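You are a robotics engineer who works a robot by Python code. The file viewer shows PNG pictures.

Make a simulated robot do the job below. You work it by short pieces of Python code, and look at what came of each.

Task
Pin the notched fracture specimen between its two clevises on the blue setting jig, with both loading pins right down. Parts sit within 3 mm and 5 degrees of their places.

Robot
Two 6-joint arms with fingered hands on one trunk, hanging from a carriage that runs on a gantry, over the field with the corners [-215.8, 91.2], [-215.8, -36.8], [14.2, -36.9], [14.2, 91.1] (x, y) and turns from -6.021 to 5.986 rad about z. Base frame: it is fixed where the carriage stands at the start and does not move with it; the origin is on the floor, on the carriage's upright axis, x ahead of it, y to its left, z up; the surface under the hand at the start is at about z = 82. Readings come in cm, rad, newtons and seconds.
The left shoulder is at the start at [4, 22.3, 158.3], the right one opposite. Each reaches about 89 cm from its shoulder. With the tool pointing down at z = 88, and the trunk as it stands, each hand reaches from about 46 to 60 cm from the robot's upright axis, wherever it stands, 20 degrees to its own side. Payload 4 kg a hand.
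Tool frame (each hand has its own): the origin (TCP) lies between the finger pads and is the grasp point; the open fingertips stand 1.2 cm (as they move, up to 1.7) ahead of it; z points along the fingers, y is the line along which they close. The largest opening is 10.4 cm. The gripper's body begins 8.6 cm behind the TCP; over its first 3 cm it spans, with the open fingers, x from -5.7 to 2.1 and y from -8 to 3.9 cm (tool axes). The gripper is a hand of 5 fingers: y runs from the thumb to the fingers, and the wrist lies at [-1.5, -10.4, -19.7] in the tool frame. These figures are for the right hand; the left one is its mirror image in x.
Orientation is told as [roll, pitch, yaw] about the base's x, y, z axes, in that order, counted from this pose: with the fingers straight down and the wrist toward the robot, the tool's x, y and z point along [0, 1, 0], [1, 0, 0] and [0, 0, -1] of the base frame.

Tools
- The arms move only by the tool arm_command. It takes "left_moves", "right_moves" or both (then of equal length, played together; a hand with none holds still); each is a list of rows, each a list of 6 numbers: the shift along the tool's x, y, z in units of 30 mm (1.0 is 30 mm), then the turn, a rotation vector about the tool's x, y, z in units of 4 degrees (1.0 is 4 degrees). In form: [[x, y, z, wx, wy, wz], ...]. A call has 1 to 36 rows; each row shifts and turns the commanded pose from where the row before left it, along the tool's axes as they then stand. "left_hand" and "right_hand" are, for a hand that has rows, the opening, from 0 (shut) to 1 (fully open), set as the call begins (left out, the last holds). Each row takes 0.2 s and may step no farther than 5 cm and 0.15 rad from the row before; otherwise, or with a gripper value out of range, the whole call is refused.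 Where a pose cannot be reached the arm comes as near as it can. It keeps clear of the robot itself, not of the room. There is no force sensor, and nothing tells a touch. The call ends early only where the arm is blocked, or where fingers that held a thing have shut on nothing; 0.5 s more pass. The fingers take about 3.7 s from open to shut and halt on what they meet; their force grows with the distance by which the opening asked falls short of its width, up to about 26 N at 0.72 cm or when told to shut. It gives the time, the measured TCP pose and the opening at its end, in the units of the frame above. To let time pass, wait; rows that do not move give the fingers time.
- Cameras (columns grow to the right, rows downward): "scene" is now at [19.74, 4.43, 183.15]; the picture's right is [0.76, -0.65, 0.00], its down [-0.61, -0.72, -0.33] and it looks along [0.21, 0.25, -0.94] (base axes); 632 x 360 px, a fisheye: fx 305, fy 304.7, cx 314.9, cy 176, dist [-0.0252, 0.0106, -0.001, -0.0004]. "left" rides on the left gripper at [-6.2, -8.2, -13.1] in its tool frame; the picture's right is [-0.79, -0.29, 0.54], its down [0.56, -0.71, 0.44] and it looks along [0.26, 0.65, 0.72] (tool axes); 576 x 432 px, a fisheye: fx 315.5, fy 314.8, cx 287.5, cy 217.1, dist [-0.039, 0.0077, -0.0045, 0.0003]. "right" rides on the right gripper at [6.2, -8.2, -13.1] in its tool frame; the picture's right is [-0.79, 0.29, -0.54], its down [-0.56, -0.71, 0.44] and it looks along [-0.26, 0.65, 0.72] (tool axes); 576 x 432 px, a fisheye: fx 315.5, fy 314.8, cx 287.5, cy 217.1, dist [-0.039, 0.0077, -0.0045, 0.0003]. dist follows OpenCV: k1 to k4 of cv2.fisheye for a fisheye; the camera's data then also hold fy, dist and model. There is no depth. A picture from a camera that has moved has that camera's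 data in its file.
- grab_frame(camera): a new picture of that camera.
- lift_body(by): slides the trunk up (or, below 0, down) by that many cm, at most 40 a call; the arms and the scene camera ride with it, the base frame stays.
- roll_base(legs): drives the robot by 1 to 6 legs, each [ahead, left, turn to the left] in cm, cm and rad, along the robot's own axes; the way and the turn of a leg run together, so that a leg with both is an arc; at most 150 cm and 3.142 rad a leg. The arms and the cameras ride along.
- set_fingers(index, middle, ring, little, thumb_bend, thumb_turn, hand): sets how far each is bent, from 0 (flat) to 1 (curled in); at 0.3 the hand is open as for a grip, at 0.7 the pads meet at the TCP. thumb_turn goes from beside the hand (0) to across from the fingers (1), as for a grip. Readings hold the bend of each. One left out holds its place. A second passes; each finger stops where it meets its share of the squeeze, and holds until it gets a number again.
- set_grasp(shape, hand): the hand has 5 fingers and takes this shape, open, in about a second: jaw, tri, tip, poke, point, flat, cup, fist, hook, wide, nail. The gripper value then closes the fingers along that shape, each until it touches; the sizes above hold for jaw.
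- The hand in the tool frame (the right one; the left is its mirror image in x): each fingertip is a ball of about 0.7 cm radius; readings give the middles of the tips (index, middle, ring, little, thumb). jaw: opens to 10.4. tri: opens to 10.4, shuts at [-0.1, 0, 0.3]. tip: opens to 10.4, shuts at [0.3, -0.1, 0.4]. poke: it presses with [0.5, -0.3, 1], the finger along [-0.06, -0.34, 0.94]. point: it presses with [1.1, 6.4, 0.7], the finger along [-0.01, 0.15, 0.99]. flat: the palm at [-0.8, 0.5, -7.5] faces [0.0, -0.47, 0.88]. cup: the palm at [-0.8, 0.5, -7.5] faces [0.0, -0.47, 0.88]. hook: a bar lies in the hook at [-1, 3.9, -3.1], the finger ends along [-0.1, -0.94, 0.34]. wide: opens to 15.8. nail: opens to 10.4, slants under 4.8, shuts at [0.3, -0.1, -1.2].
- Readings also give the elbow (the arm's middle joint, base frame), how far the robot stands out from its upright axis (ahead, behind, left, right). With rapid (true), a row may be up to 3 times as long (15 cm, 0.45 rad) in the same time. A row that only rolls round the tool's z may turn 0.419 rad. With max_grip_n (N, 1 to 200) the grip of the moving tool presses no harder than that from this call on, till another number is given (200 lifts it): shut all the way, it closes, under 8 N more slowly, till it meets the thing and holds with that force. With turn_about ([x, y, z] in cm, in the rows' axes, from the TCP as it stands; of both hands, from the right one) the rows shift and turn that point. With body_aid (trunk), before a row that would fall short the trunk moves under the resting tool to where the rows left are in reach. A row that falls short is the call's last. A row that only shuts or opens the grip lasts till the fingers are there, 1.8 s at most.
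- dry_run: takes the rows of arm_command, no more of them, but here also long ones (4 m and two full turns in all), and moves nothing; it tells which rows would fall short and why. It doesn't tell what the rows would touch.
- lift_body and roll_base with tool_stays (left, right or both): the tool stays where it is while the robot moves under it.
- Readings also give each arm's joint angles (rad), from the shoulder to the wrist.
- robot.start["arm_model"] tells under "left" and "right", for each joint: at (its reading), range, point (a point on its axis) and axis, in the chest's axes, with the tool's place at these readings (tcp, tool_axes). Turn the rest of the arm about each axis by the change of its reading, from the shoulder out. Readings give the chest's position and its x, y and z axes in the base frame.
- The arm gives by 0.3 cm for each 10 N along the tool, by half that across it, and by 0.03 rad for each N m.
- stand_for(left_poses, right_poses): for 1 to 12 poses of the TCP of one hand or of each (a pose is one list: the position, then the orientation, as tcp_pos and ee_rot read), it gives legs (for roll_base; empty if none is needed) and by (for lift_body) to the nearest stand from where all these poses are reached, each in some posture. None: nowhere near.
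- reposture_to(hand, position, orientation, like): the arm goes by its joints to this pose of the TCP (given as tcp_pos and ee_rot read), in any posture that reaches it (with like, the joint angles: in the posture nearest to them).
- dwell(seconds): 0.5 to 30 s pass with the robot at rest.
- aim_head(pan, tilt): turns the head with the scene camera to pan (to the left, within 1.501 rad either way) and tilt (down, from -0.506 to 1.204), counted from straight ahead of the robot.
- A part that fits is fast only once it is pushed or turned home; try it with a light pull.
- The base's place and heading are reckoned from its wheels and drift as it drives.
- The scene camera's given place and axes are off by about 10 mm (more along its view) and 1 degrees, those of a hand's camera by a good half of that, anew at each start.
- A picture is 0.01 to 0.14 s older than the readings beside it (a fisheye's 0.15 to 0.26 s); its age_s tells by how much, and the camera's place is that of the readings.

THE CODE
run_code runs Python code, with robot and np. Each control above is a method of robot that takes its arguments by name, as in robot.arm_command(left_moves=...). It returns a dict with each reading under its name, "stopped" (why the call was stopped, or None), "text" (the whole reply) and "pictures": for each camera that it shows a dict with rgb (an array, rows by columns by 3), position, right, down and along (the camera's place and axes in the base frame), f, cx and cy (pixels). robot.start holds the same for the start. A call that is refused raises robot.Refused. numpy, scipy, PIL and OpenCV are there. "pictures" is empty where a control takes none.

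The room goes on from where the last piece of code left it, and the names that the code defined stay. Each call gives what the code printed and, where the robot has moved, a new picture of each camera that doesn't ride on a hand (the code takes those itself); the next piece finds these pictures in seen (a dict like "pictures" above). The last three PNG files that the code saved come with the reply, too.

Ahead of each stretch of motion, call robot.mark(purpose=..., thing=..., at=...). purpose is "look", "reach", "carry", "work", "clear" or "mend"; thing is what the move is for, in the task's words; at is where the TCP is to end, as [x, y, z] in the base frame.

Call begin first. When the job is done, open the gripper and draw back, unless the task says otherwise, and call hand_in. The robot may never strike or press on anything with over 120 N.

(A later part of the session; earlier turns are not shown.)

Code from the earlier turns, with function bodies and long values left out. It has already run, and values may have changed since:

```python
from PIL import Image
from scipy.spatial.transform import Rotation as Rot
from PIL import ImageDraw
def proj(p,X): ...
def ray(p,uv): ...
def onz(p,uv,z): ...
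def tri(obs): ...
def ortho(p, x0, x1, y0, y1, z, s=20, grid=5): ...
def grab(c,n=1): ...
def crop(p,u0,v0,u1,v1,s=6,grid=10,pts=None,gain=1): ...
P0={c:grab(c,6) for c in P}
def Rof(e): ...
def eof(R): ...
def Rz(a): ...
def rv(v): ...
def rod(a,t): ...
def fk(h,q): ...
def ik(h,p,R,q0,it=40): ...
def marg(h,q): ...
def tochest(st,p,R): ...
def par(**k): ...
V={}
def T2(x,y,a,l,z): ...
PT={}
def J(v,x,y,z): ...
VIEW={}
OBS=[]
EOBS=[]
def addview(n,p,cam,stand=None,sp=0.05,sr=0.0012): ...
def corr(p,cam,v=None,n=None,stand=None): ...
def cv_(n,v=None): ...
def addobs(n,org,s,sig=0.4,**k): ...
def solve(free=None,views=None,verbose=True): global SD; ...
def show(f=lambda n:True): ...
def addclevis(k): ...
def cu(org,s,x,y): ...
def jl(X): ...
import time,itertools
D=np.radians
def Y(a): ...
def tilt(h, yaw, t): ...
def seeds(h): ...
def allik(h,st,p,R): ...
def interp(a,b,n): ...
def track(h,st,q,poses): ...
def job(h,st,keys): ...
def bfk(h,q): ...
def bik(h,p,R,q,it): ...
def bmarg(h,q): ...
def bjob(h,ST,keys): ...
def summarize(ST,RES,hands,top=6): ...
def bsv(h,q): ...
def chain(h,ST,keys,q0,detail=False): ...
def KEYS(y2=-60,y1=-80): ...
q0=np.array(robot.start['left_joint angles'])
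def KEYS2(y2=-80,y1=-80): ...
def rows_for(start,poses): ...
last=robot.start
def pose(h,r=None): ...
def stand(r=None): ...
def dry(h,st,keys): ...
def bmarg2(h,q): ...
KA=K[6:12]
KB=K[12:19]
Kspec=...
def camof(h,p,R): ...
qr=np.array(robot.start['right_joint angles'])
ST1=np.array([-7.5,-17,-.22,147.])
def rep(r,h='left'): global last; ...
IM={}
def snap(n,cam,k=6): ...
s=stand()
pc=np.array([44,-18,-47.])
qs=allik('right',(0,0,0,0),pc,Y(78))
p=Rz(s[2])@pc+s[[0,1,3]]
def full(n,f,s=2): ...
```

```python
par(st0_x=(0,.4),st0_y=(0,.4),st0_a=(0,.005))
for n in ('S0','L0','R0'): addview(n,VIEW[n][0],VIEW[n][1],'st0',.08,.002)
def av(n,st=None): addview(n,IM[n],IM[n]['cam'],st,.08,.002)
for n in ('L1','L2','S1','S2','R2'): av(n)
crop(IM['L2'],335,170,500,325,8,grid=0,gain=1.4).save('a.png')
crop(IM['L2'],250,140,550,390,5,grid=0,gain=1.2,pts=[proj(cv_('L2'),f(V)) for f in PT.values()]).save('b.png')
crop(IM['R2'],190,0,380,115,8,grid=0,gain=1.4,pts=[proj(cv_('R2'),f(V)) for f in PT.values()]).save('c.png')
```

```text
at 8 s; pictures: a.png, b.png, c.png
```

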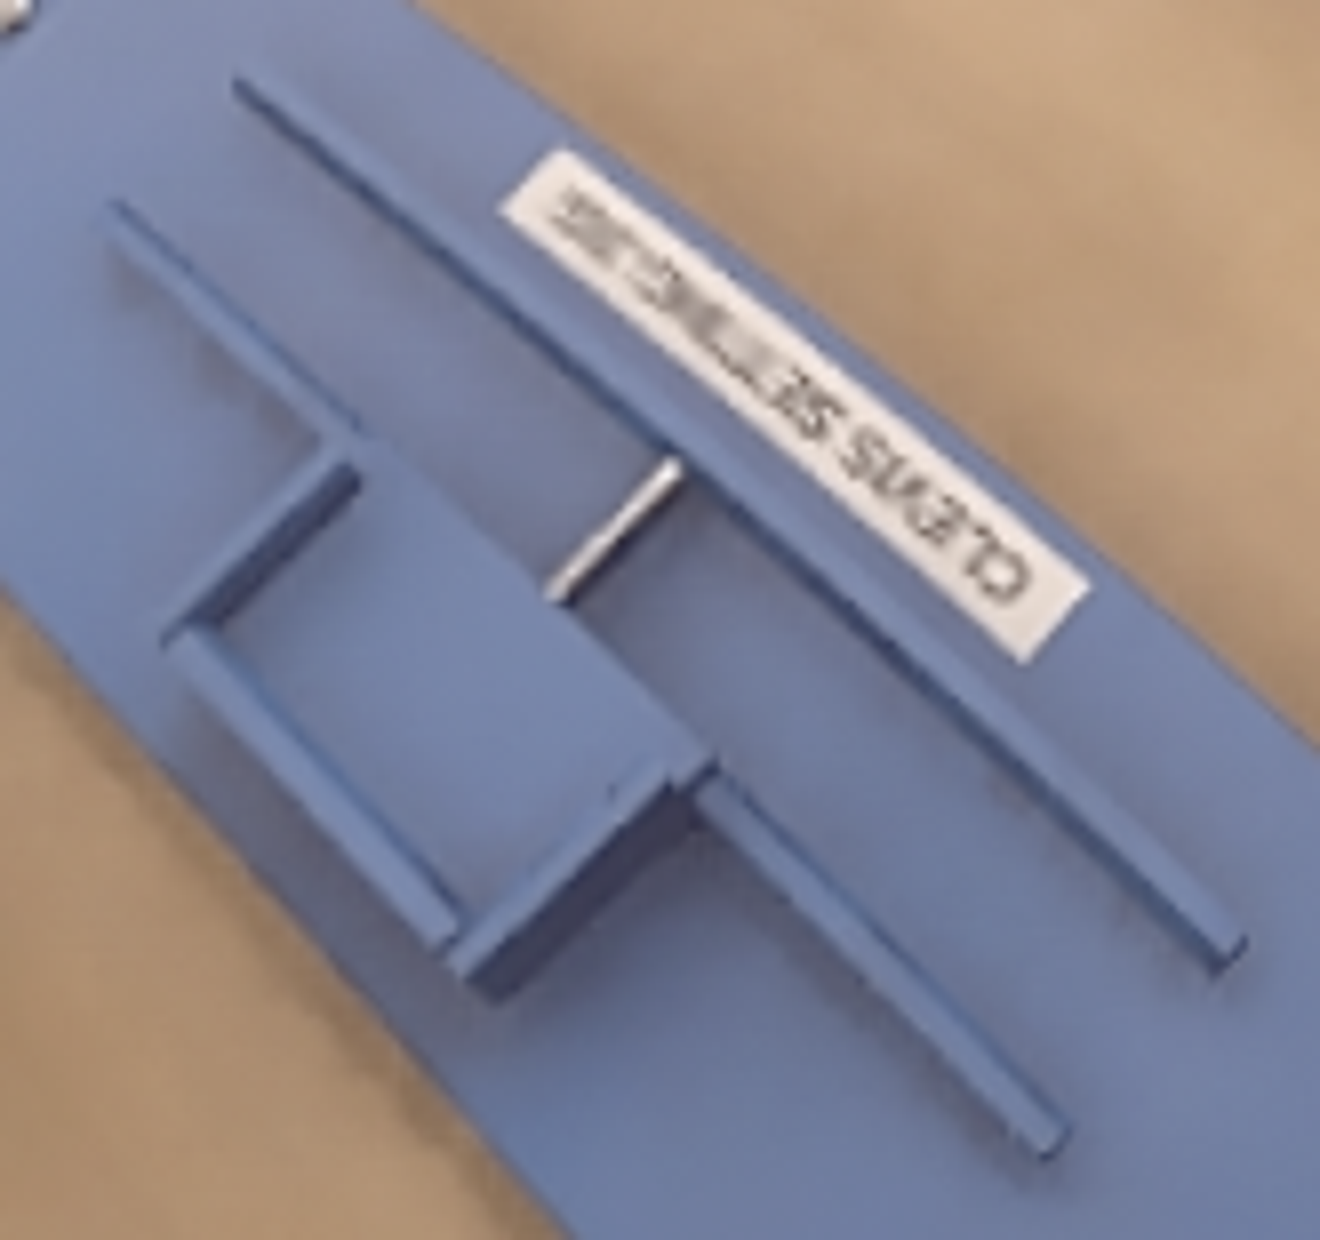

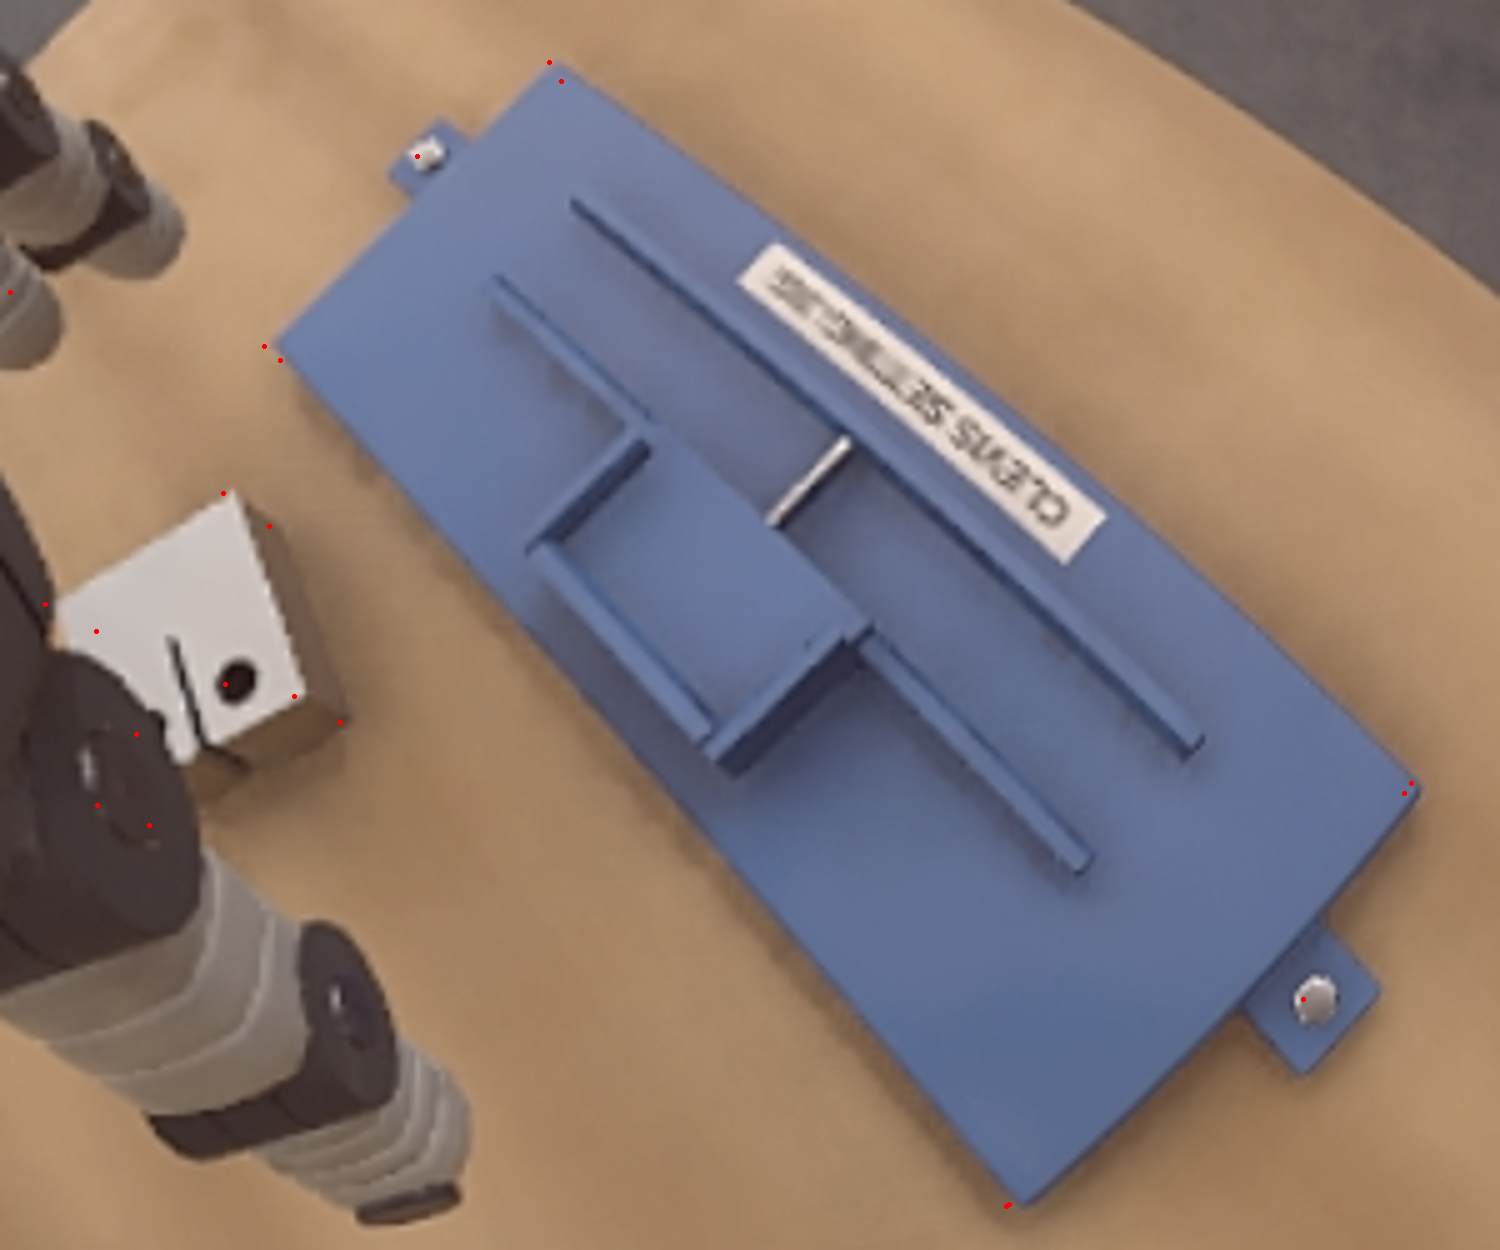

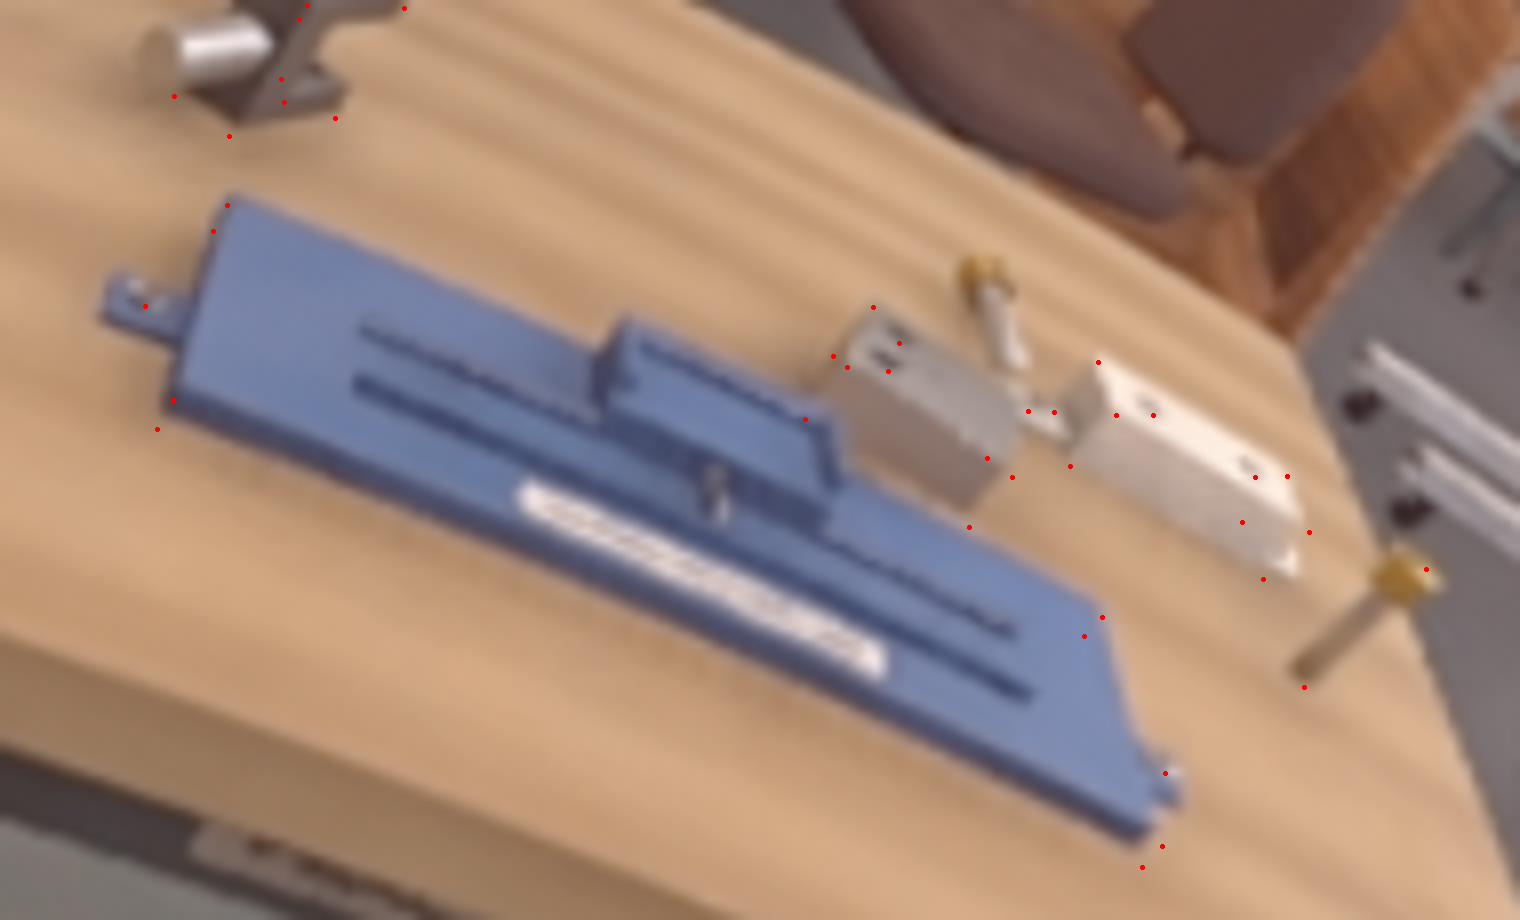

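```python
from scipy.ndimage import map_coordinates, gaussian_filter1d
par(lL=(5.5,.5),lyp=(-2.7,.5),lym=(-4.2,.5),lz=(0.03,.03))
for nx,sx in (('p',1),('m',-1)):
    for ny in 'pm': PT['l'+nx+ny]=lambda v,sx=sx,ny=ny:J(v,sx*v['lL'],v['ly'+ny],v['jh']+v['lz'])
addobs('L2',(250,140),5,jpp=(275,344),jpm=(558,60),jmm=(1422,788),jmp=(1023,1205),jsp=(427,153),jsm=(1315,998),sBm=(234,488),sFm=(306,693),sFm0=(349,718,.7),shm=(236,682,.25),lpp=(736,280),lpm=(777,241),lmm=(1107,516),lmp=(1066,565))
addobs('R2',(190,0),8,sig=.6,jmp=(232,192),jpp=(1098,602),jpm=(1157,820),jpm0=(1138,848),jmm=(175,383),jmm0=(161,410),shp=(897,335),shm=(885,358),sBm0=(968,512),p1b=(1303,673,1),cBBm0=(240,125),cBFm0=(338,106),bhp=(1250,465),bhm=(1148,405))
solve(verbose=False)
def edgefind(p,c,A,B,w=2.0,t0=.1,t1=.9,n=None,minc=4):
    L=np.linalg.norm(proj(c,A)-proj(c,B))*(t1-t0); n=n or int(np.clip(L/1.5,4,60))
    ts=np.linspace(t0,t1,n); X=A+(B-A)*ts[:,None]; uv=proj(c,X); d=proj(c,X+(B-A)*1e-3)-uv; d/=np.linalg.norm(d,axis=1)[:,None]; nr=np.c_[-d[:,1],d[:,0]]
    o=np.arange(-w-1.5,w+1.51,.1); S_=uv[:,None]+nr[:,None]*o[None,:,None]; img=p['rgb'].astype(float)
    prof=np.stack([map_coordinates(img[...,k],[S_[...,1],S_[...,0]],order=1,mode='nearest') for k in range(3)],-1)
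    g=np.linalg.norm(gaussian_filter1d(prof,6,axis=1,order=1,mode='nearest'),axis=-1)*10; g[:,np.abs(o)>w]=0
    i=g.argmax(1); off=o[i]; H,W=img.shape[:2]
    ok=(g.max(1)>minc)&(np.abs(off)<w-.15)&(uv[:,0]>3)&(uv[:,0]<W-4)&(uv[:,1]>3)&(uv[:,1]<H-4)
    if 'mask' in p: ok&=~p['mask'][np.clip(uv[:,1].astype(int),0,H-1),np.clip(uv[:,0].astype(int),0,W-1)]
    if ok.sum()<4: return None
    for it in range(3):
        co=np.polyfit(ts[ok],off[ok],1); res=off-np.polyval(co,ts); ok2=ok&(np.abs(res)<max(.5,2*np.median(np.abs(res[ok]))))
        if ok2.sum()<4: return None
        ok=ok2
    if res[ok].std()>.45: return None
    te=np.percentile(ts[ok],[12,88]); Xe=A+(B-A)*te[:,None]; ue=proj(c,Xe); d=proj(c,Xe+(B-A)*1e-3)-ue; d/=np.linalg.norm(d,axis=1)[:,None]
    return ue+np.c_[-d[:,1],d[:,0]]*np.polyval(co,te)[:,None],np.polyval(co,te),ok.mean()
def camray(p,uv):
    q=dict(p);q.update(right=np.array([1.,0,0]),down=np.array([0,1.,0]),along=np.array([0,0,1.]));return ray(q,uv)
def addedges(n,edges,w=2.0,sig=.25,minfrac=.4,quiet=False):
    global EOBS
    c=cv_(n);p=VIEW[n][0];out=[]
    for e in edges:
        a,b=e[:2];EOBS=[o for o in EOBS if o[:3]!=(n,a,b)]
        r=edgefind(p,c,PT[a](V),PT[b](V),w,*(e[2:] if len(e)>2 else ()))
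        if r is None or r[2]<minfrac: out.append(f'{a}-{b}:none');continue
        EOBS.append((n,a,b,np.array([camray(p,u) for u in r[0]]),sig));out.append(f'{a}-{b}:{r[1].round(1)}')
    if not quiet: print(n,' '.join(out))
def loop(*a): return [(a[i],a[(i+1)%len(a)]) for i in range(len(a))]
EJ=loop('jpp','jpm','jmm','jmp');EL=loop('lpp','lpm','lmm','lmp');ES=loop('sBp','sBm','sFm','sFp');EB=loop('bpp','bpm','bmm','bmp')
addedges('L1',EJ+EL+ES);addedges('L2',EJ+EL+[('sBp','sBm'),('sBm','sFm'),('sFm','sFp',.05,.4)]);addedges('S1',EJ+ES,sig=.4);addedges('S2',EJ,sig=.4)
addedges('L0',ES+EB);addedges('R0',ES+EB)
t=time.time();solve();show();print(time.time()-t)
```

```text
L1 jpp-jpm:[-0.7 -0.9] jpm-jmm:[1.  0.9] jmm-jmp:[0.9 0.7] jmp-jpp:[-1.3 -1.4] lpp-lpm:[-0.7 -0.9] lpm-lmm:[1.2 1.1] lmm-lmp:[1.1 0.9] lmp-lpp:[-1.1 -1.2] sBp-sBm:[0.1 0.1] sBm-sFm:[1. 1.] sFm-sFp:[0. 0.] sFp-sBp:[-0.8 -0.8]
L2 jpp-jpm:[-0.3 -0.5] jpm-jmm:[-0.  -0.1] jmm-jmp:[ 0.1 -0.1] jmp-jpp:[-0.2 -0.3] lpp-lpm:[-0. -0.] lpm-lmm:[0.1 0.1] lmm-lmp:[0.3 0.2] lmp-lpp:[ 0. -0.] sBp-sBm:[0.3 0.3] sBm-sFm:[-0.2 -0.2] sFm-sFp:[-0.3 -0.2]
S1 jpp-jpm:[ 0.  -0.3] jpm-jmm:none jmm-jmp:[ 0.2 -1.4] jmp-jpp:[-0.  -0.1] sBp-sBm:[0. 0.] sBm-sFm:[-0.2 -0.2] sFm-sFp:[-0.2 -0.1] sFp-sBp:[0.2 0.2]
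S2 jpp-jpm:[-0.2 -0.2] jpm-jmm:none jmm-jmp:none jmp-jpp:[-0.2 -0.3]
L0 sBp-sBm:[0.1 0.2] sBm-sFm:[0. 0.] sFm-sFp:[0. 0.] sFp-sBp:[-0.   0.1] bpp-bpm:[0.2 0.1] bpm-bmm:[0.1 0. ] bmm-bmp:[-0.1 -0.1] bmp-bpp:[-0.1 -0.1]
R0 sBp-sBm:[-0.   0.1] sBm-sFm:[-0.2 -0.2] sFm-sFp:[0.  0.1] sFp-sBp:[0.2 0.2] bpp-bpm:[-0.1  0. ] bpm-bmm:[-0. -0.] bmm-bmp:[-0.1 -0. ] bmp-bpp:[ 0. -0.]
cost 72.19100832123014 290
scene_t0=0.809±0.785; scene_r0=-0.015±0.007; scene_t1=-0.326±0.725; scene_r1=0.027±0.007; scene_t2=0.923±0.524; scene_r2=-0.001±0.005; left_t0=0.058±0.346; left_r0=-0.008±0.004; left_t1=0.515±0.330; left_r1=0.006±0.003; left_t2=0.027±0.330; left_r2=0.010±0.004; right_t0=-0.039±0.257; right_r0=0.003±0.003; right_t1=0.086±0.262; right_r1=0.001±0.003; right_t2=-0.815±0.291; right_r2=-0.002±0.004; zt=81.961±0.343; jx=43.382±0.294; jy=8.933±0.303; ja=-0.003±0.005; jL=14.827±0.077; jyp=6.905±0.048; jym=4.452±0.040; jh=0.900±0.075; js=16.081±0.090; bx=64.344±0.380; by=29.767±0.391; ba=-0.003±0.006; bL=4.490±0.027; bW=1.999±0.015; bh=2.606±0.078; sx=50.243±0.345; sy=23.177±0.358; sa=-0.269±0.006; sB=4.969±0.032; sF=1.257±0.020; sW=2.988±0.017; sh=2.276±0.067; sd=1.370±0.015; p1x=68.949±0.358; p1y=20.986±0.359; pL=6.399±0.127; bd=2.386±0.022; jsh=0.620±0.104; cAx=27.791±0.416; cAy=36.167±0.435; cAa=0.515±0.009; cBx=29.665±0.374; cBy=26.628±0.395; cBa=0.979±0.011; cF=1.281±0.050; cB=4.227±0.058; cW=1.222±0.020; ch=4.586±0.196; cAz=0.000±0.000; cBz=0.000±0.000; st0_x=-0.002±0.187; st0_y=-0.198±0.195; st0_a=0.001±0.003; lL=5.496±0.031; lyp=-2.586±0.036; lym=-4.001±0.040; lz=0.027±0.026
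0.5535740852355957
at 8 s; pictures: none, as the robot has not moved
```

```python
CMD={}
def path(start,ways,v=2.6,w=0.13,ease=True):
    # smooth path through waypoints, eased at both ends
    keys=[start]+[(np.array(p,float),R) for p,R in ways]
    seg=[max(np.linalg.norm(b[0]-a[0])/v,np.linalg.norm(Rot.from_matrix(b[1]@a[1].T).as_rotvec())/w,1e-6) for a,b in zip(keys[:-1],keys[1:])]
    cum=np.r_[0,np.cumsum(seg)];T=cum[-1]
    if ease and T>2.4:
        n=int(np.ceil(T+1.0));st=np.ones(n);st[0]=st[-1]=.5
    else: n=int(np.ceil(T-1e-6));n=max(n,1);st=np.ones(n)
    ss=np.cumsum(st)/st.sum()*T;out=[]
    for s in ss:
        i=min(np.searchsorted(cum,s-1e-9)-1,len(seg)-1);i=max(i,0);t=(s-cum[i])/seg[i];a,b=keys[i],keys[i+1]
        out.append((a[0]+(b[0]-a[0])*t,rv(Rot.from_matrix(b[1]@a[1].T).as_rotvec()*t)@a[1]))
    return out
def go(ways,hand=None,v=2.6,w=0.13,h='left',test=False,**kw):
    start=CMD.get(h) or pose(h)
    ps=path(start,ways,v,w);rows=rows_for(start,ps)
    if test: print(len(rows),robot.dry_run(**{h+'_moves':rows})['text']);return
    a={h+'_moves':rows};a.update(kw)
    if hand is not None:a[h+'_hand']=hand
    r=robot.arm_command(**a);CMD[h]=ps[-1];rep(r,h)
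    p,R=pose(h);print('   rows',len(rows),'err',(p-ps[-1][0]).round(2),np.degrees(Rot.from_matrix(R@ps[-1][1].T).as_rotvec()).round(2),'tips',r[h+'_fingertips'])
    if r['stopped']: print(r['text']);CMD[h]=None
    return r
def grip(val,n=1,h='left',**kw):
    r=robot.arm_command(**{h+'_moves':[[0]*6]*n,h+'_hand':val},**kw);rep(r,h);print('   tips',r[h+'_fingertips'],'bend',r[h+'_bend']);return r
rep(robot.set_grasp(shape='tri',hand='left'));print(last['left_fingertips'])
g=T2(V['sx'],V['sy'],V['sa'],(1.86,0),89.5)
go([(g,Y(np.degrees(V['sa'])))],hand=0.82)
snap('L3','left');av('L3');snap('R3','right')
def tipsw(r=None,h='left'): r=r or last; p,R=pose(h,r); return p+np.array(r[h+'_fingertips'])@R.T
def over(n,box,s,names=None,gain=1.3,tips=True,extra=None,edges=None):
    c=cv_(n);im=crop(IM[n],*box,s,grid=0,gain=gain,pts=[proj(c,PT[k](V)) for k in (names if names is not None else PT)]+([proj(c,x) for x in extra] if extra is not None else []))
    d=ImageDraw.Draw(im)
    if tips:
        for X in tipsw(IM[n]['read']):
            u=(proj(c,X)-box[:2]+.5)*s;rr=.7/np.linalg.norm(X-c['position'])*c['f']*s;d.ellipse([u[0]-rr,u[1]-rr,u[0]+rr,u[1]+rr],outline=(0,255,255))
    for A,B in (edges or []):
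        if isinstance(A,str):A,B=PT[A](V),PT[B](V)
        u=(proj(c,A+(B-A)*np.linspace(0,1,12)[:,None])-box[:2]+.5)*s;d.line([tuple(x) for x in u],fill=(0,255,0))
    return im
over('L3',(176,100,576,432),3).save('a.png')
```

```text
t 8.9 stopped None | pos [38.4, 17.29, 102.56] rot [  0.1   0.  -12.5] gap 10.39 q [-0.541, 0.949, 0.0, 2.096, 0.436, -0.806, 0.6] stand [ -7.73  -17.     -0.219 146.97 ]
[[-1.08, 5.76, 0.37], [0.95, 5.89, 0.39], [2.62, -0.79, -5.02], [4.24, -1.0, -5.62], [0.04, -5.94, 0.23]]
t 11.2 stopped None | pos [52.07, 22.67, 89.34] rot [ -0.3   0.1 -15.5] gap 8.57 q [0.173, 0.548, 0.0, 1.162, 0.782, -0.778, -0.375] stand [ -7.74  -17.     -0.219 146.97 ]
   rows 9 err [ 0.03 -0.01 -0.16] [-0.32  0.15 -0.09] tips [[-1.09, 4.94, 0.48], [1.04, 4.97, 0.34], [2.58, -0.7, -5.5], [4.2, -0.97, -6.11], [-0.03, -4.96, 0.32]]
at 11 s; pictures: scene, a.png
```

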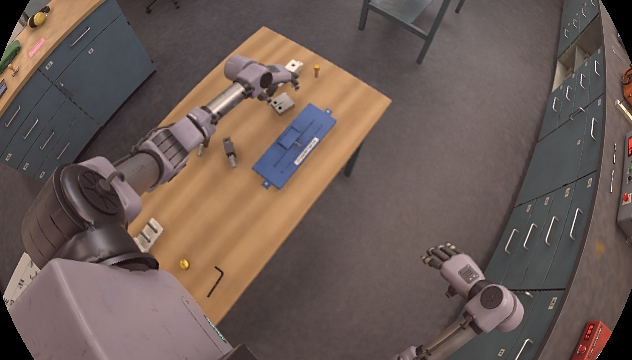

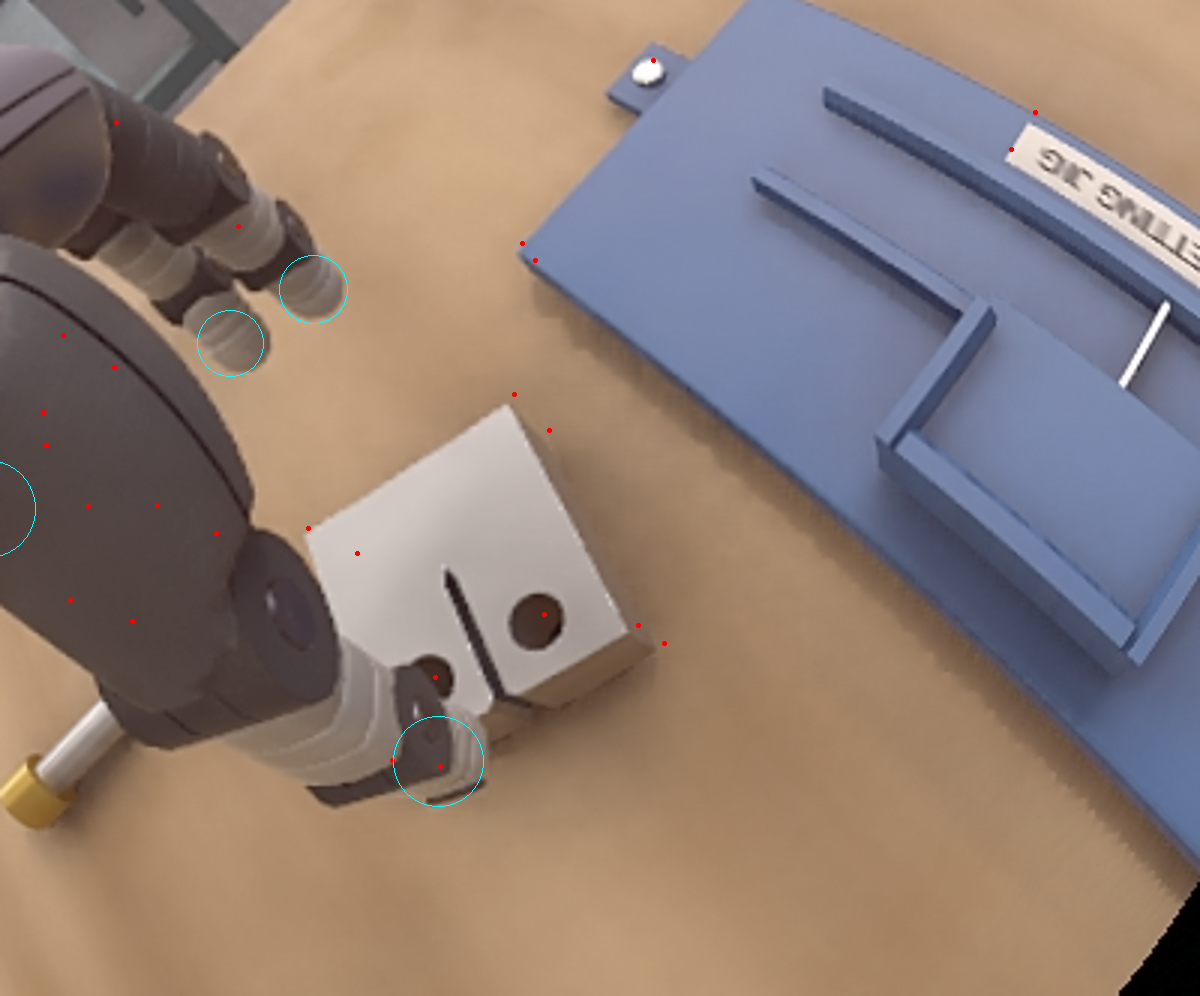

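```python
def addtips(n,org,s,sig=1.5,**k):
    T=tipsw(IM[n]['read']);c0=IM[n]
    for nm,xy in k.items():
        X=T[dict(i=0,m=1,t=4)[nm]]
        vn=n+'t'
        if vn not in VIEW: addview(vn,IM[n],IM[n]['cam'],None,1e-3,1e-4)
        PT[f'tip{n}{nm}']=lambda v,X=X:X
        addobs(vn,org,s,sig,**{f'tip{n}{nm}':xy})
p,R=pose('left');print(R.T@(IM['L3']['position']-p)); p,R=pose('left',IM['L2']['read']);print(R.T@(IM['L2']['position']-p))
addtips('L3',(176,100),3,i=(313,287),m=(237,340),t=(446,753))
addtips('L2',(0,0),2,i=(551,372),m=(503,405),t=(658,737))
addobs('L3',(176,100),3,sBp=(305,538),sBm=(508,403),sFm=(629,630),sFm0=(656,648,.8),shm=(537,621,.25),jpp=(517,254),jsp=(648,71,.6),lpp=(1005,160),lpm=(1028,122))
solve(verbose=False)
addedges('L3',[('sBp','sBm'),('sBm','sFm'),('sFm','sFp',.05,.4),('jpp','jpm'),('lmp','lpp',.5,.95),('lpm','lmm',.05,.4)])
solve();show()
over('L3',(400,110,576,340),6,tips=False,gain=1.5).save('a.png')
```

```text
[ -5.9722232   -8.22522699 -13.11618432]
[ -6.2290346   -8.26272869 -13.03248413]
L3 sBp-sBm:[-0.5 -0. ] sBm-sFm:[0.1 0.2] sFm-sFp:[0.2 0.3] jpp-jpm:[-0.5 -0. ] lmp-lpp:[0.1 0.1] lpm-lmm:[0.1 0.1]
cost 105.76420427882964 332
scene_t0=0.709±0.763; scene_r0=-0.014±0.007; scene_t1=-0.293±0.707; scene_r1=0.026±0.007; scene_t2=0.425±0.311; scene_r2=-0.001±0.004; left_t0=-0.124±0.055; left_r0=-0.010±0.003; left_t1=0.637±0.069; left_r1=0.005±0.002; left_t2=-0.142±0.128; left_r2=0.011±0.003; right_t0=-0.141±0.160; right_r0=0.003±0.003; right_t1=0.048±0.152; right_r1=0.001±0.003; right_t2=-0.920±0.153; right_r2=-0.002±0.003; zt=81.810±0.152; jx=43.364±0.101; jy=9.238±0.083; ja=-0.001±0.003; jL=14.930±0.037; jyp=6.956±0.035; jym=4.483±0.033; jh=0.903±0.071; js=16.199±0.053; bx=64.459±0.141; by=30.223±0.104; ba=-0.002±0.004; bL=4.516±0.018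; bW=2.011±0.013; bh=2.619±0.075; sx=50.278±0.115; sy=23.584±0.083; sa=-0.268±0.004; sB=4.994±0.020; sF=1.256±0.014; sW=3.006±0.010; sh=2.294±0.063; sd=1.380±0.012; p1x=69.096±0.155; p1y=21.393±0.110; pL=6.429±0.125; bd=2.400±0.020; jsh=0.583±0.094; cAx=27.682±0.141; cAy=36.627±0.128; cAa=0.515±0.008; cBx=29.575±0.120; cBy=27.030±0.124; cBa=0.980±0.010; cF=1.289±0.050; cB=4.254±0.055; cW=1.229±0.019; ch=4.639±0.196; cAz=0.000±0.000; cBz=0.000±0.000; st0_x=0.097±0.125; st0_y=0.039±0.124; st0_a=0.001±0.002; lL=5.528±0.017; lyp=-2.613±0.032; lym=-4.029±0.033; lz=0.027±0.025
at 11 s; pictures: a.png
```

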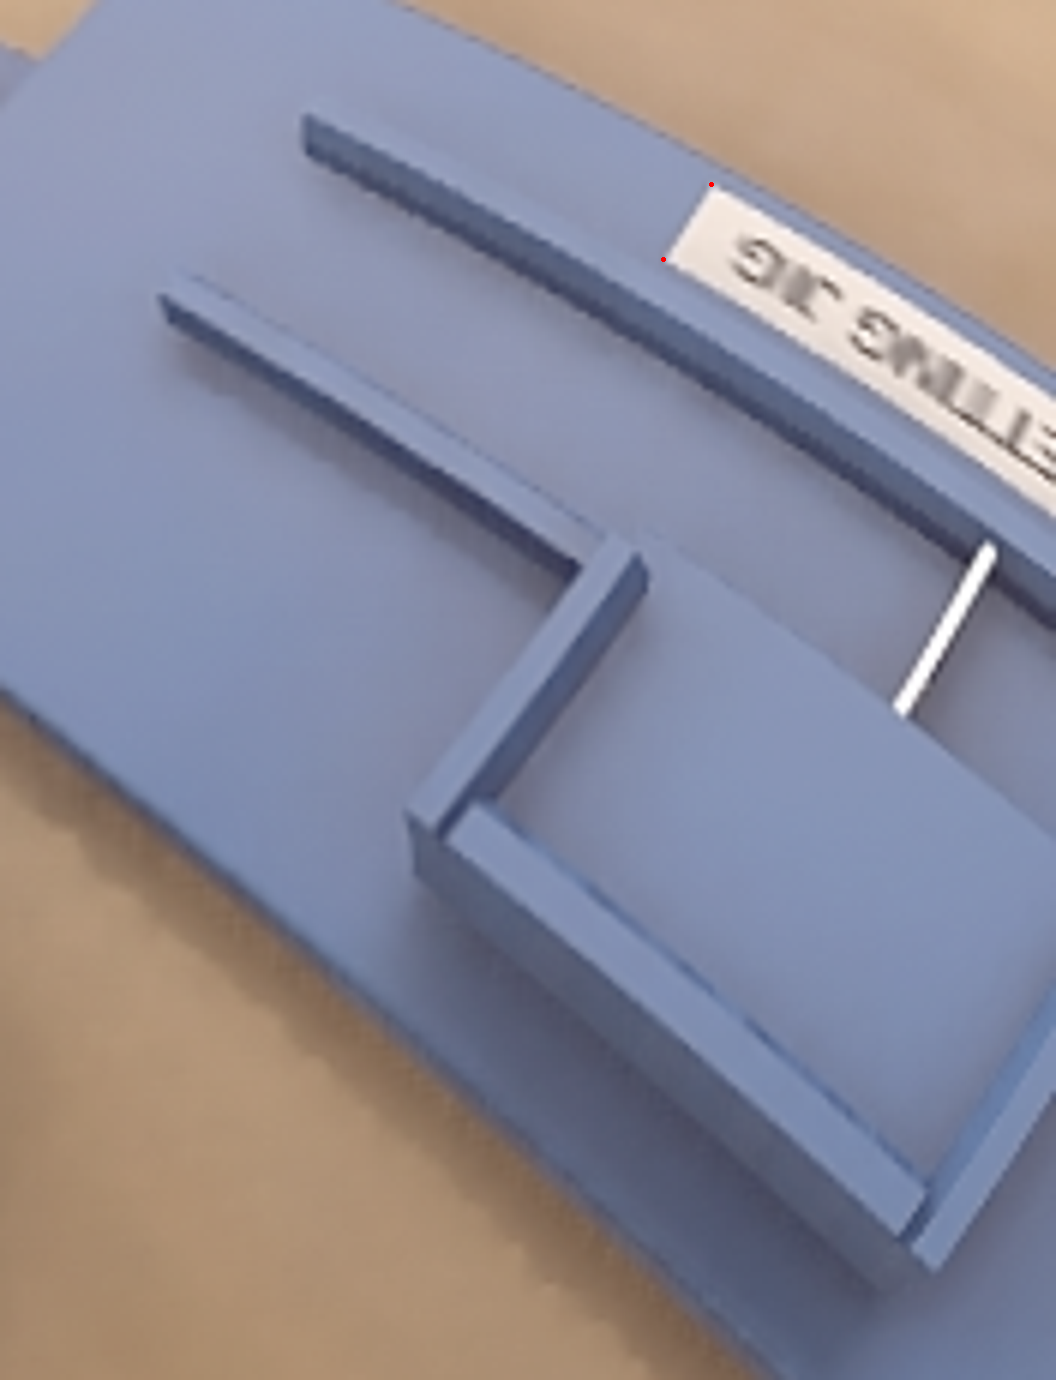

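```python
TC={'left':np.array([-6.2,-8.2,-13.1]),'right':np.array([6.2,-8.2,-13.1])}
def Rc_(p): return np.array([p['right'],p['down'],p['along']]).T
Ms=[pose('left',IM[n]['read'])[1].T@Rc_(IM[n]) for n in ('L1','L2','L3')]+[pose('left',robot.start)[1].T@Rc_(P0['left'])]
Mr=pose('right',robot.start)[1].T@Rc_(P0['right']); Ms.append(np.diag([-1,1,1])@Mr@np.diag([-1,1,1]))
RCT=Rot.from_matrix(np.array(Ms)).mean().as_matrix();print(RCT.T.round(3),[np.degrees(Rot.from_matrix(m@RCT.T).as_rotvec()).round(2) for m in Ms])
def toolof(p): 
    R=Rot.from_matrix(Rc_(p)).as_matrix()@RCT.T; return p['position']-R@TC['left'],R
def toolv(n,v=None):
    v=v or V; c=cv_(n,v); r=np.array([v[f'left_r{i}'] for i in range(3)]);t=np.array([v[f'left_t{i}'] for i in range(3)])
    Rn=Rc_(c)@rv(r).T; R=Rn@RCT.T; return c['position']-Rn@t-R@TC['left'],R
def addtips(n,org,s,sig=1.5,**k):
    global OBS
    p,R=toolof(IM[n]);T=p+np.array(IM[n]['read']['left_fingertips'])@R.T;vn=n+'t'
    OBS=[o for o in OBS if o[0]!=vn]
    if vn not in VIEW: addview(vn,IM[n],IM[n]['cam'],None,1e-3,1e-4)
    for nm,xy in k.items():
        X=T[dict(i=0,m=1,t=4)[nm]];PT[f'tip{n}{nm}']=lambda v,X=X:X
        addobs(vn,org,s,sig,**{f'tip{n}{nm}':xy})
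addtips('L3',(176,100),3,i=(313,287),m=(237,340),t=(446,753))
addtips('L2',(0,0),2,i=(551,372),m=(503,405),t=(658,737))
def over(n,box,s,names=None,gain=1.3,tips=True,extra=None,edges=None):
    c=cv_(n);im=crop(IM[n],*box,s,grid=0,gain=gain,pts=[proj(c,PT[k](V)) for k in (names if names is not None else PT) if not k.startswith('tip')]+([proj(c,x) for x in extra] if extra is not None else []))
    d=ImageDraw.Draw(im)
    if tips and n[0]=='L':
        p,R=toolv(n)
        for X in (p+np.array(IM[n]['read']['left_fingertips'])@R.T)[[0,1,4]]:
            u=(proj(c,X)-box[:2]+.5)*s;rr=.7/np.linalg.norm(X-c['position'])*c['f']*s;d.ellipse([u[0]-rr,u[1]-rr,u[0]+rr,u[1]+rr],outline=(0,255,255))
    for A,B in (edges or []):
        if isinstance(A,str):A,B=PT[A](V),PT[B](V)
        u=(proj(c,A+(B-A)*np.linspace(0,1,12)[:,None])-box[:2]+.5)*s;d.line([tuple(x) for x in u],fill=(0,255,0))
    return im
solve();show(lambda n:n[:4] in('left',) or n in('zt','jx','jy','ja','sx','sy','sa','sh'))
L3=cv_('L3');L2=cv_('L2');L0=cv_('L0');R2=cv_('R2')
a=lambda x,y:(L3,cu((400,110),6,x,y));b=lambda x,y:(L2,cu((335,170),8,x,y));c0=lambda x,y:(L0,cu((500,115),11,x,y));r2=lambda x,y:(R2,cu((190,0),8,x,y))
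for nm,o in [('+x wall front top in',[a(638,551),b(345,458),c0(445,432)]),('+x wall front bottom in',[a(650,588),b(364,482),c0(450,468)]),('+x wall back top out',[a(405,812),b(160,632),c0(278,555)]),
 ('-x wall back top out',[a(935,1272),b(465,980),c0(608,922)]),('-x wall back top in',[a(912,1248),b(448,960)]),('back wall top in -x',[a(926,1196),b(458,930)]),('back wall top in +x',[a(475,800),b(192,622)]),
 ('stop far',[a(991,542),b(674,460),c0(710,510),r2(716,505)]),('rail- top in',[a(303,114),b(235,72),c0(255,78)]),('rail- bot in',[a(305,152),b(235,95),c0(242,100)]),('rail+ top out',[a(158,292),b(97,218),c0(125,185)]),('rail+ top in',[a(180,268),b(110,205)]),
 ('ped -x front top',[b(712,758),r2(603,408)]),('ped +x front top',[b(368,432),r2(835,503)])]:
    X,e=tri(o);print(nm,jl(X),e)
```

```text
[[-0.79  -0.288  0.541]
 [ 0.557 -0.706  0.437]
 [ 0.256  0.647  0.718]] [array([-0.05, -0.03, -0.11]), array([-0.05, -0.07,  0.03]), array([ 0.03, -0.04, -0.06]), array([ 0.11, -0.03,  0.13]), array([-0.04,  0.16,  0.01])]
cost 93.53170764437743 332
left_t0=-0.174±0.051; left_r0=-0.009±0.003; left_t1=0.742±0.067; left_r1=0.005±0.002; left_t2=-0.106±0.120; left_r2=0.012±0.003; zt=81.736±0.148; jx=43.358±0.097; jy=9.334±0.081; ja=-0.002±0.003; sx=50.288±0.110; sy=23.688±0.081; sa=-0.268±0.004; sh=2.294±0.063
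+x wall front top in [3.26 1.99 2.94] [array([-0.2, -0.3]), array([-0.2, -0.1]), array([0.2, 0.3])]
+x wall front bottom in [3.05 2.01 2.38] [array([-0.4, -0.1]), array([-0.,  0.]), array([0.2, 0. ])]
+x wall back top out [3.63 5.58 2.67] [array([ 1.2, -0.7]), array([-0.7, -0.7]), array([-0.1,  0.8])]
-x wall back top out [-3.62  5.68  2.9 ] [array([ 0. , -0.2]), array([-0.1, -0. ]), array([0.1, 0.1])]
-x wall back top in [-3.28  5.68  2.9 ] [array([ 0. , -0.2]), array([-0. ,  0.1])]
back wall top in -x [-3.09  5.29  3.01] [array([-0.1,  0.4]), array([ 0. , -0.2])]
back wall top in +x [3.11 5.15 2.86] [array([-0. , -0.4]), array([0. , 0.2])]
stop far [-0.08 -1.17  1.96] [array([1. , 0.3]), array([-0.2,  0.7]), array([0.2, 0.2]), array([0.7, 0.3])]
rail- top in [10.49 -1.49  1.67] [array([ 0.4, -0.4]), array([0. , 0.2]), array([-0.2, -0. ])]
rail- bot in [10.52 -1.28  1.19] [array([-0.7, -1.1]), array([0.1, 0.3]), array([0.1, 0.3])]
rail+ top out [10.58  1.79  1.48] [array([ 0.4, -0.2]), array([-0.1, -0. ]), array([-0.1,  0.1])]
rail+ top in [10.4   1.49  1.71] [array([0.1, 0.2]), array([-0.1, -0.1])]
ped -x front top [-3.59  1.37  1.95] [array([0.4, 0.5]), array([0.3, 0.1])]
ped +x front top [3.55 1.45 2.35] [array([0.3, 0.3]), array([0.2, 0. ])]
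at 11 s; pictures: none, as the robot has not moved
```

```python
g=T2(V['sx'],V['sy'],V['sa'],(1.87,0),V['zt']+2.05);Rg=Y(np.degrees(V['sa']))
robot.mark(purpose='reach',thing='notched fracture specimen',at=g.tolist())
go([(g+[0,0,3],Rg),(g,Rg)],v=1.5)
snap('L4','left');av('L4');snap('R4','right');av('R4')
over('L4',(200,150,480,400),4).save('a.png');over('R4',(260,0,360,90),9,names=[]).save('b.png')
```

```text
t 13.3 stopped None | pos [52.31, 23.25, 83.78] rot [ -0.3  -0.1 -15.4] gap 8.57 q [0.312, 0.487, 0.0, 0.824, 0.897, -0.651, -0.646] stand [ -7.72  -17.     -0.219 146.97 ]
   rows 5 err [ 0.22  0.06 -0.01] [-0.35  0.04 -0.03] tips [[-1.09, 4.94, 0.48], [1.04, 4.97, 0.34], [2.58, -0.7, -5.5], [4.2, -0.97, -6.11], [-0.03, -4.96, 0.32]]
at 13 s; pictures: scene, a.png, b.png
```

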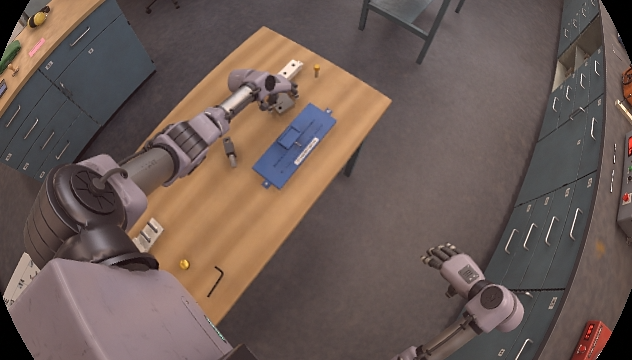

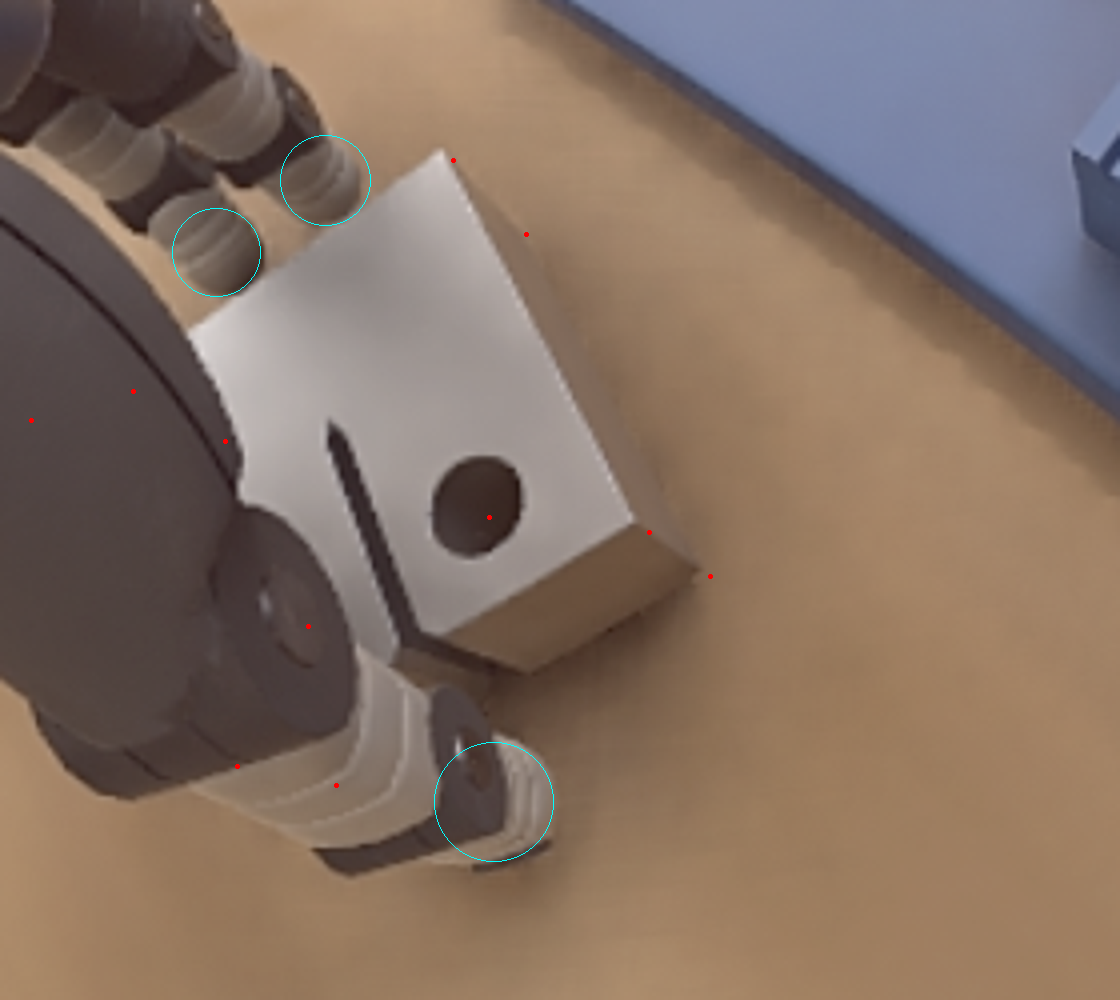

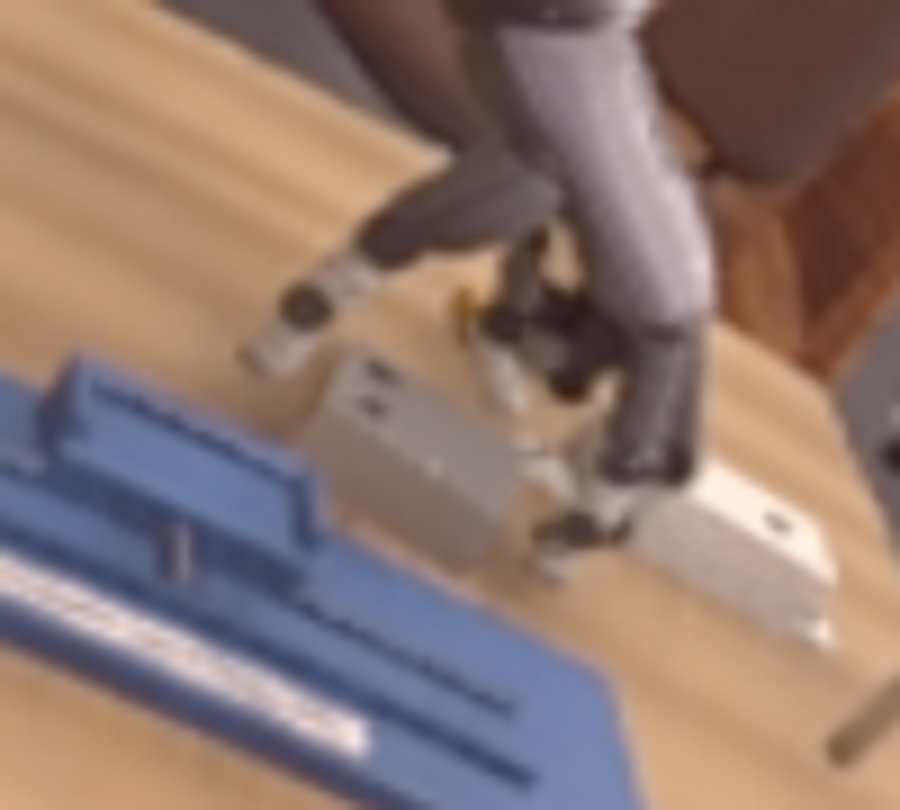

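```python
def av(n,st=None): addview(n,IM[n],IM[n]['cam'],st,.11,.002)
for n in list(VIEW):
    if not n.endswith('t'): addview(n,*VIEW[n],.11,.002)
addobs('L4',(200,150),4,sBm=(442,149),sFm=(634,520),sFm0=(699,568,.6),shm=(477,506,.25))
addtips('L4',(200,150),4,i=(321,180),m=(221,250),t=(497,795))
solve(verbose=False)
addedges('L4',[('sBp','sBm',.3,.95),('sBm','sFm'),('sFm','sFp',.05,.4),('sFm0','sFp0',.05,.4)])
solve();show(lambda n:n[:4] in('left',) or n in('zt','jx','jy','ja','sx','sy','sa','sh','sB','sW','sF'))
p,R=toolv('L4');print(p,toolof(IM['L4'])[0],CMD['left'][0]);print(R.T@(T2(V['sx'],V['sy'],V['sa'],(1.87,0),V['zt']+V['sh'])-p))
```

```text
L4 sBp-sBm:[-0.6 -0.1] sBm-sFm:[-0. -0.] sFm-sFp:[0.1 0.1] sFm0-sFp0:[-1.3 -1.3]
cost 110.86868388402131 354
left_t0=-0.176±0.046; left_r0=-0.007±0.003; left_t1=0.791±0.061; left_r1=0.005±0.002; left_t2=-0.127±0.104; left_r2=0.012±0.003; zt=81.731±0.134; jx=43.372±0.091; jy=9.353±0.079; ja=-0.004±0.003; sx=50.290±0.101; sy=23.675±0.076; sa=-0.270±0.003; sB=4.997±0.019; sF=1.247±0.011; sW=3.002±0.010; sh=2.424±0.037
[52.12428783 23.29647465 83.69702521] [52.20969056 23.32609432 83.81282852] [52.09142854 23.19194294 83.78646658]
[-0.12684306  0.00124662 -0.45752151]
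at 13 s; pictures: none, as the robot has not moved
```

```python
grip(0.0,max_grip_n=22)
snap('L5','left');av('L5')
robot.mark(purpose='carry',thing='notched fracture specimen',at=[43.4,11.2,85.9])
g=CMD['left'][0]
go([(g+[0,0,4.5],Rg)],v=1.2)
snap('L6','left');av('L6');snap('R6','right');av('R6')
over('L5',(200,150,480,400),3).save('a.png');over('L6',(200,150,480,400),4,names=[]).save('b.png');over('R6',(260,0,360,90),8,names=[]).save('c.png')
```

```text
t 15.6 stopped None | pos [52.14, 23.29, 83.79] rot [ -0.3   0.1 -15.3] gap 5.36 q [0.311, 0.487, 0.0, 0.824, 0.895, -0.649, -0.644] stand [ -7.72  -17.     -0.219 146.97 ]
   tips [[-0.93, 3.31, 0.35], [1.04, 3.41, 0.35], [2.62, -0.8, -6.03], [4.23, -0.99, -6.54], [0.0, -3.79, 0.27]] bend [0.5, 0.5, 0.99, 0.99, 0.49, 1.0]
t 17.6 stopped None | pos [52.19, 23.14, 88.23] rot [  0.   -0.2 -15.5] gap 5.36 q [0.199, 0.536, 0.0, 1.094, 0.796, -0.749, -0.428] stand [ -7.76  -17.03   -0.219 146.97 ]
   rows 5 err [ 0.1  -0.05 -0.06] [-0.05 -0.17 -0.09] tips [[-0.93, 3.31, 0.35], [1.0, 3.3, 0.39], [2.74, -0.51, -6.56], [4.3, -0.88, -6.96], [0.0, -3.79, 0.27]]
at 18 s; pictures: scene, a.png, b.png, c.png
```

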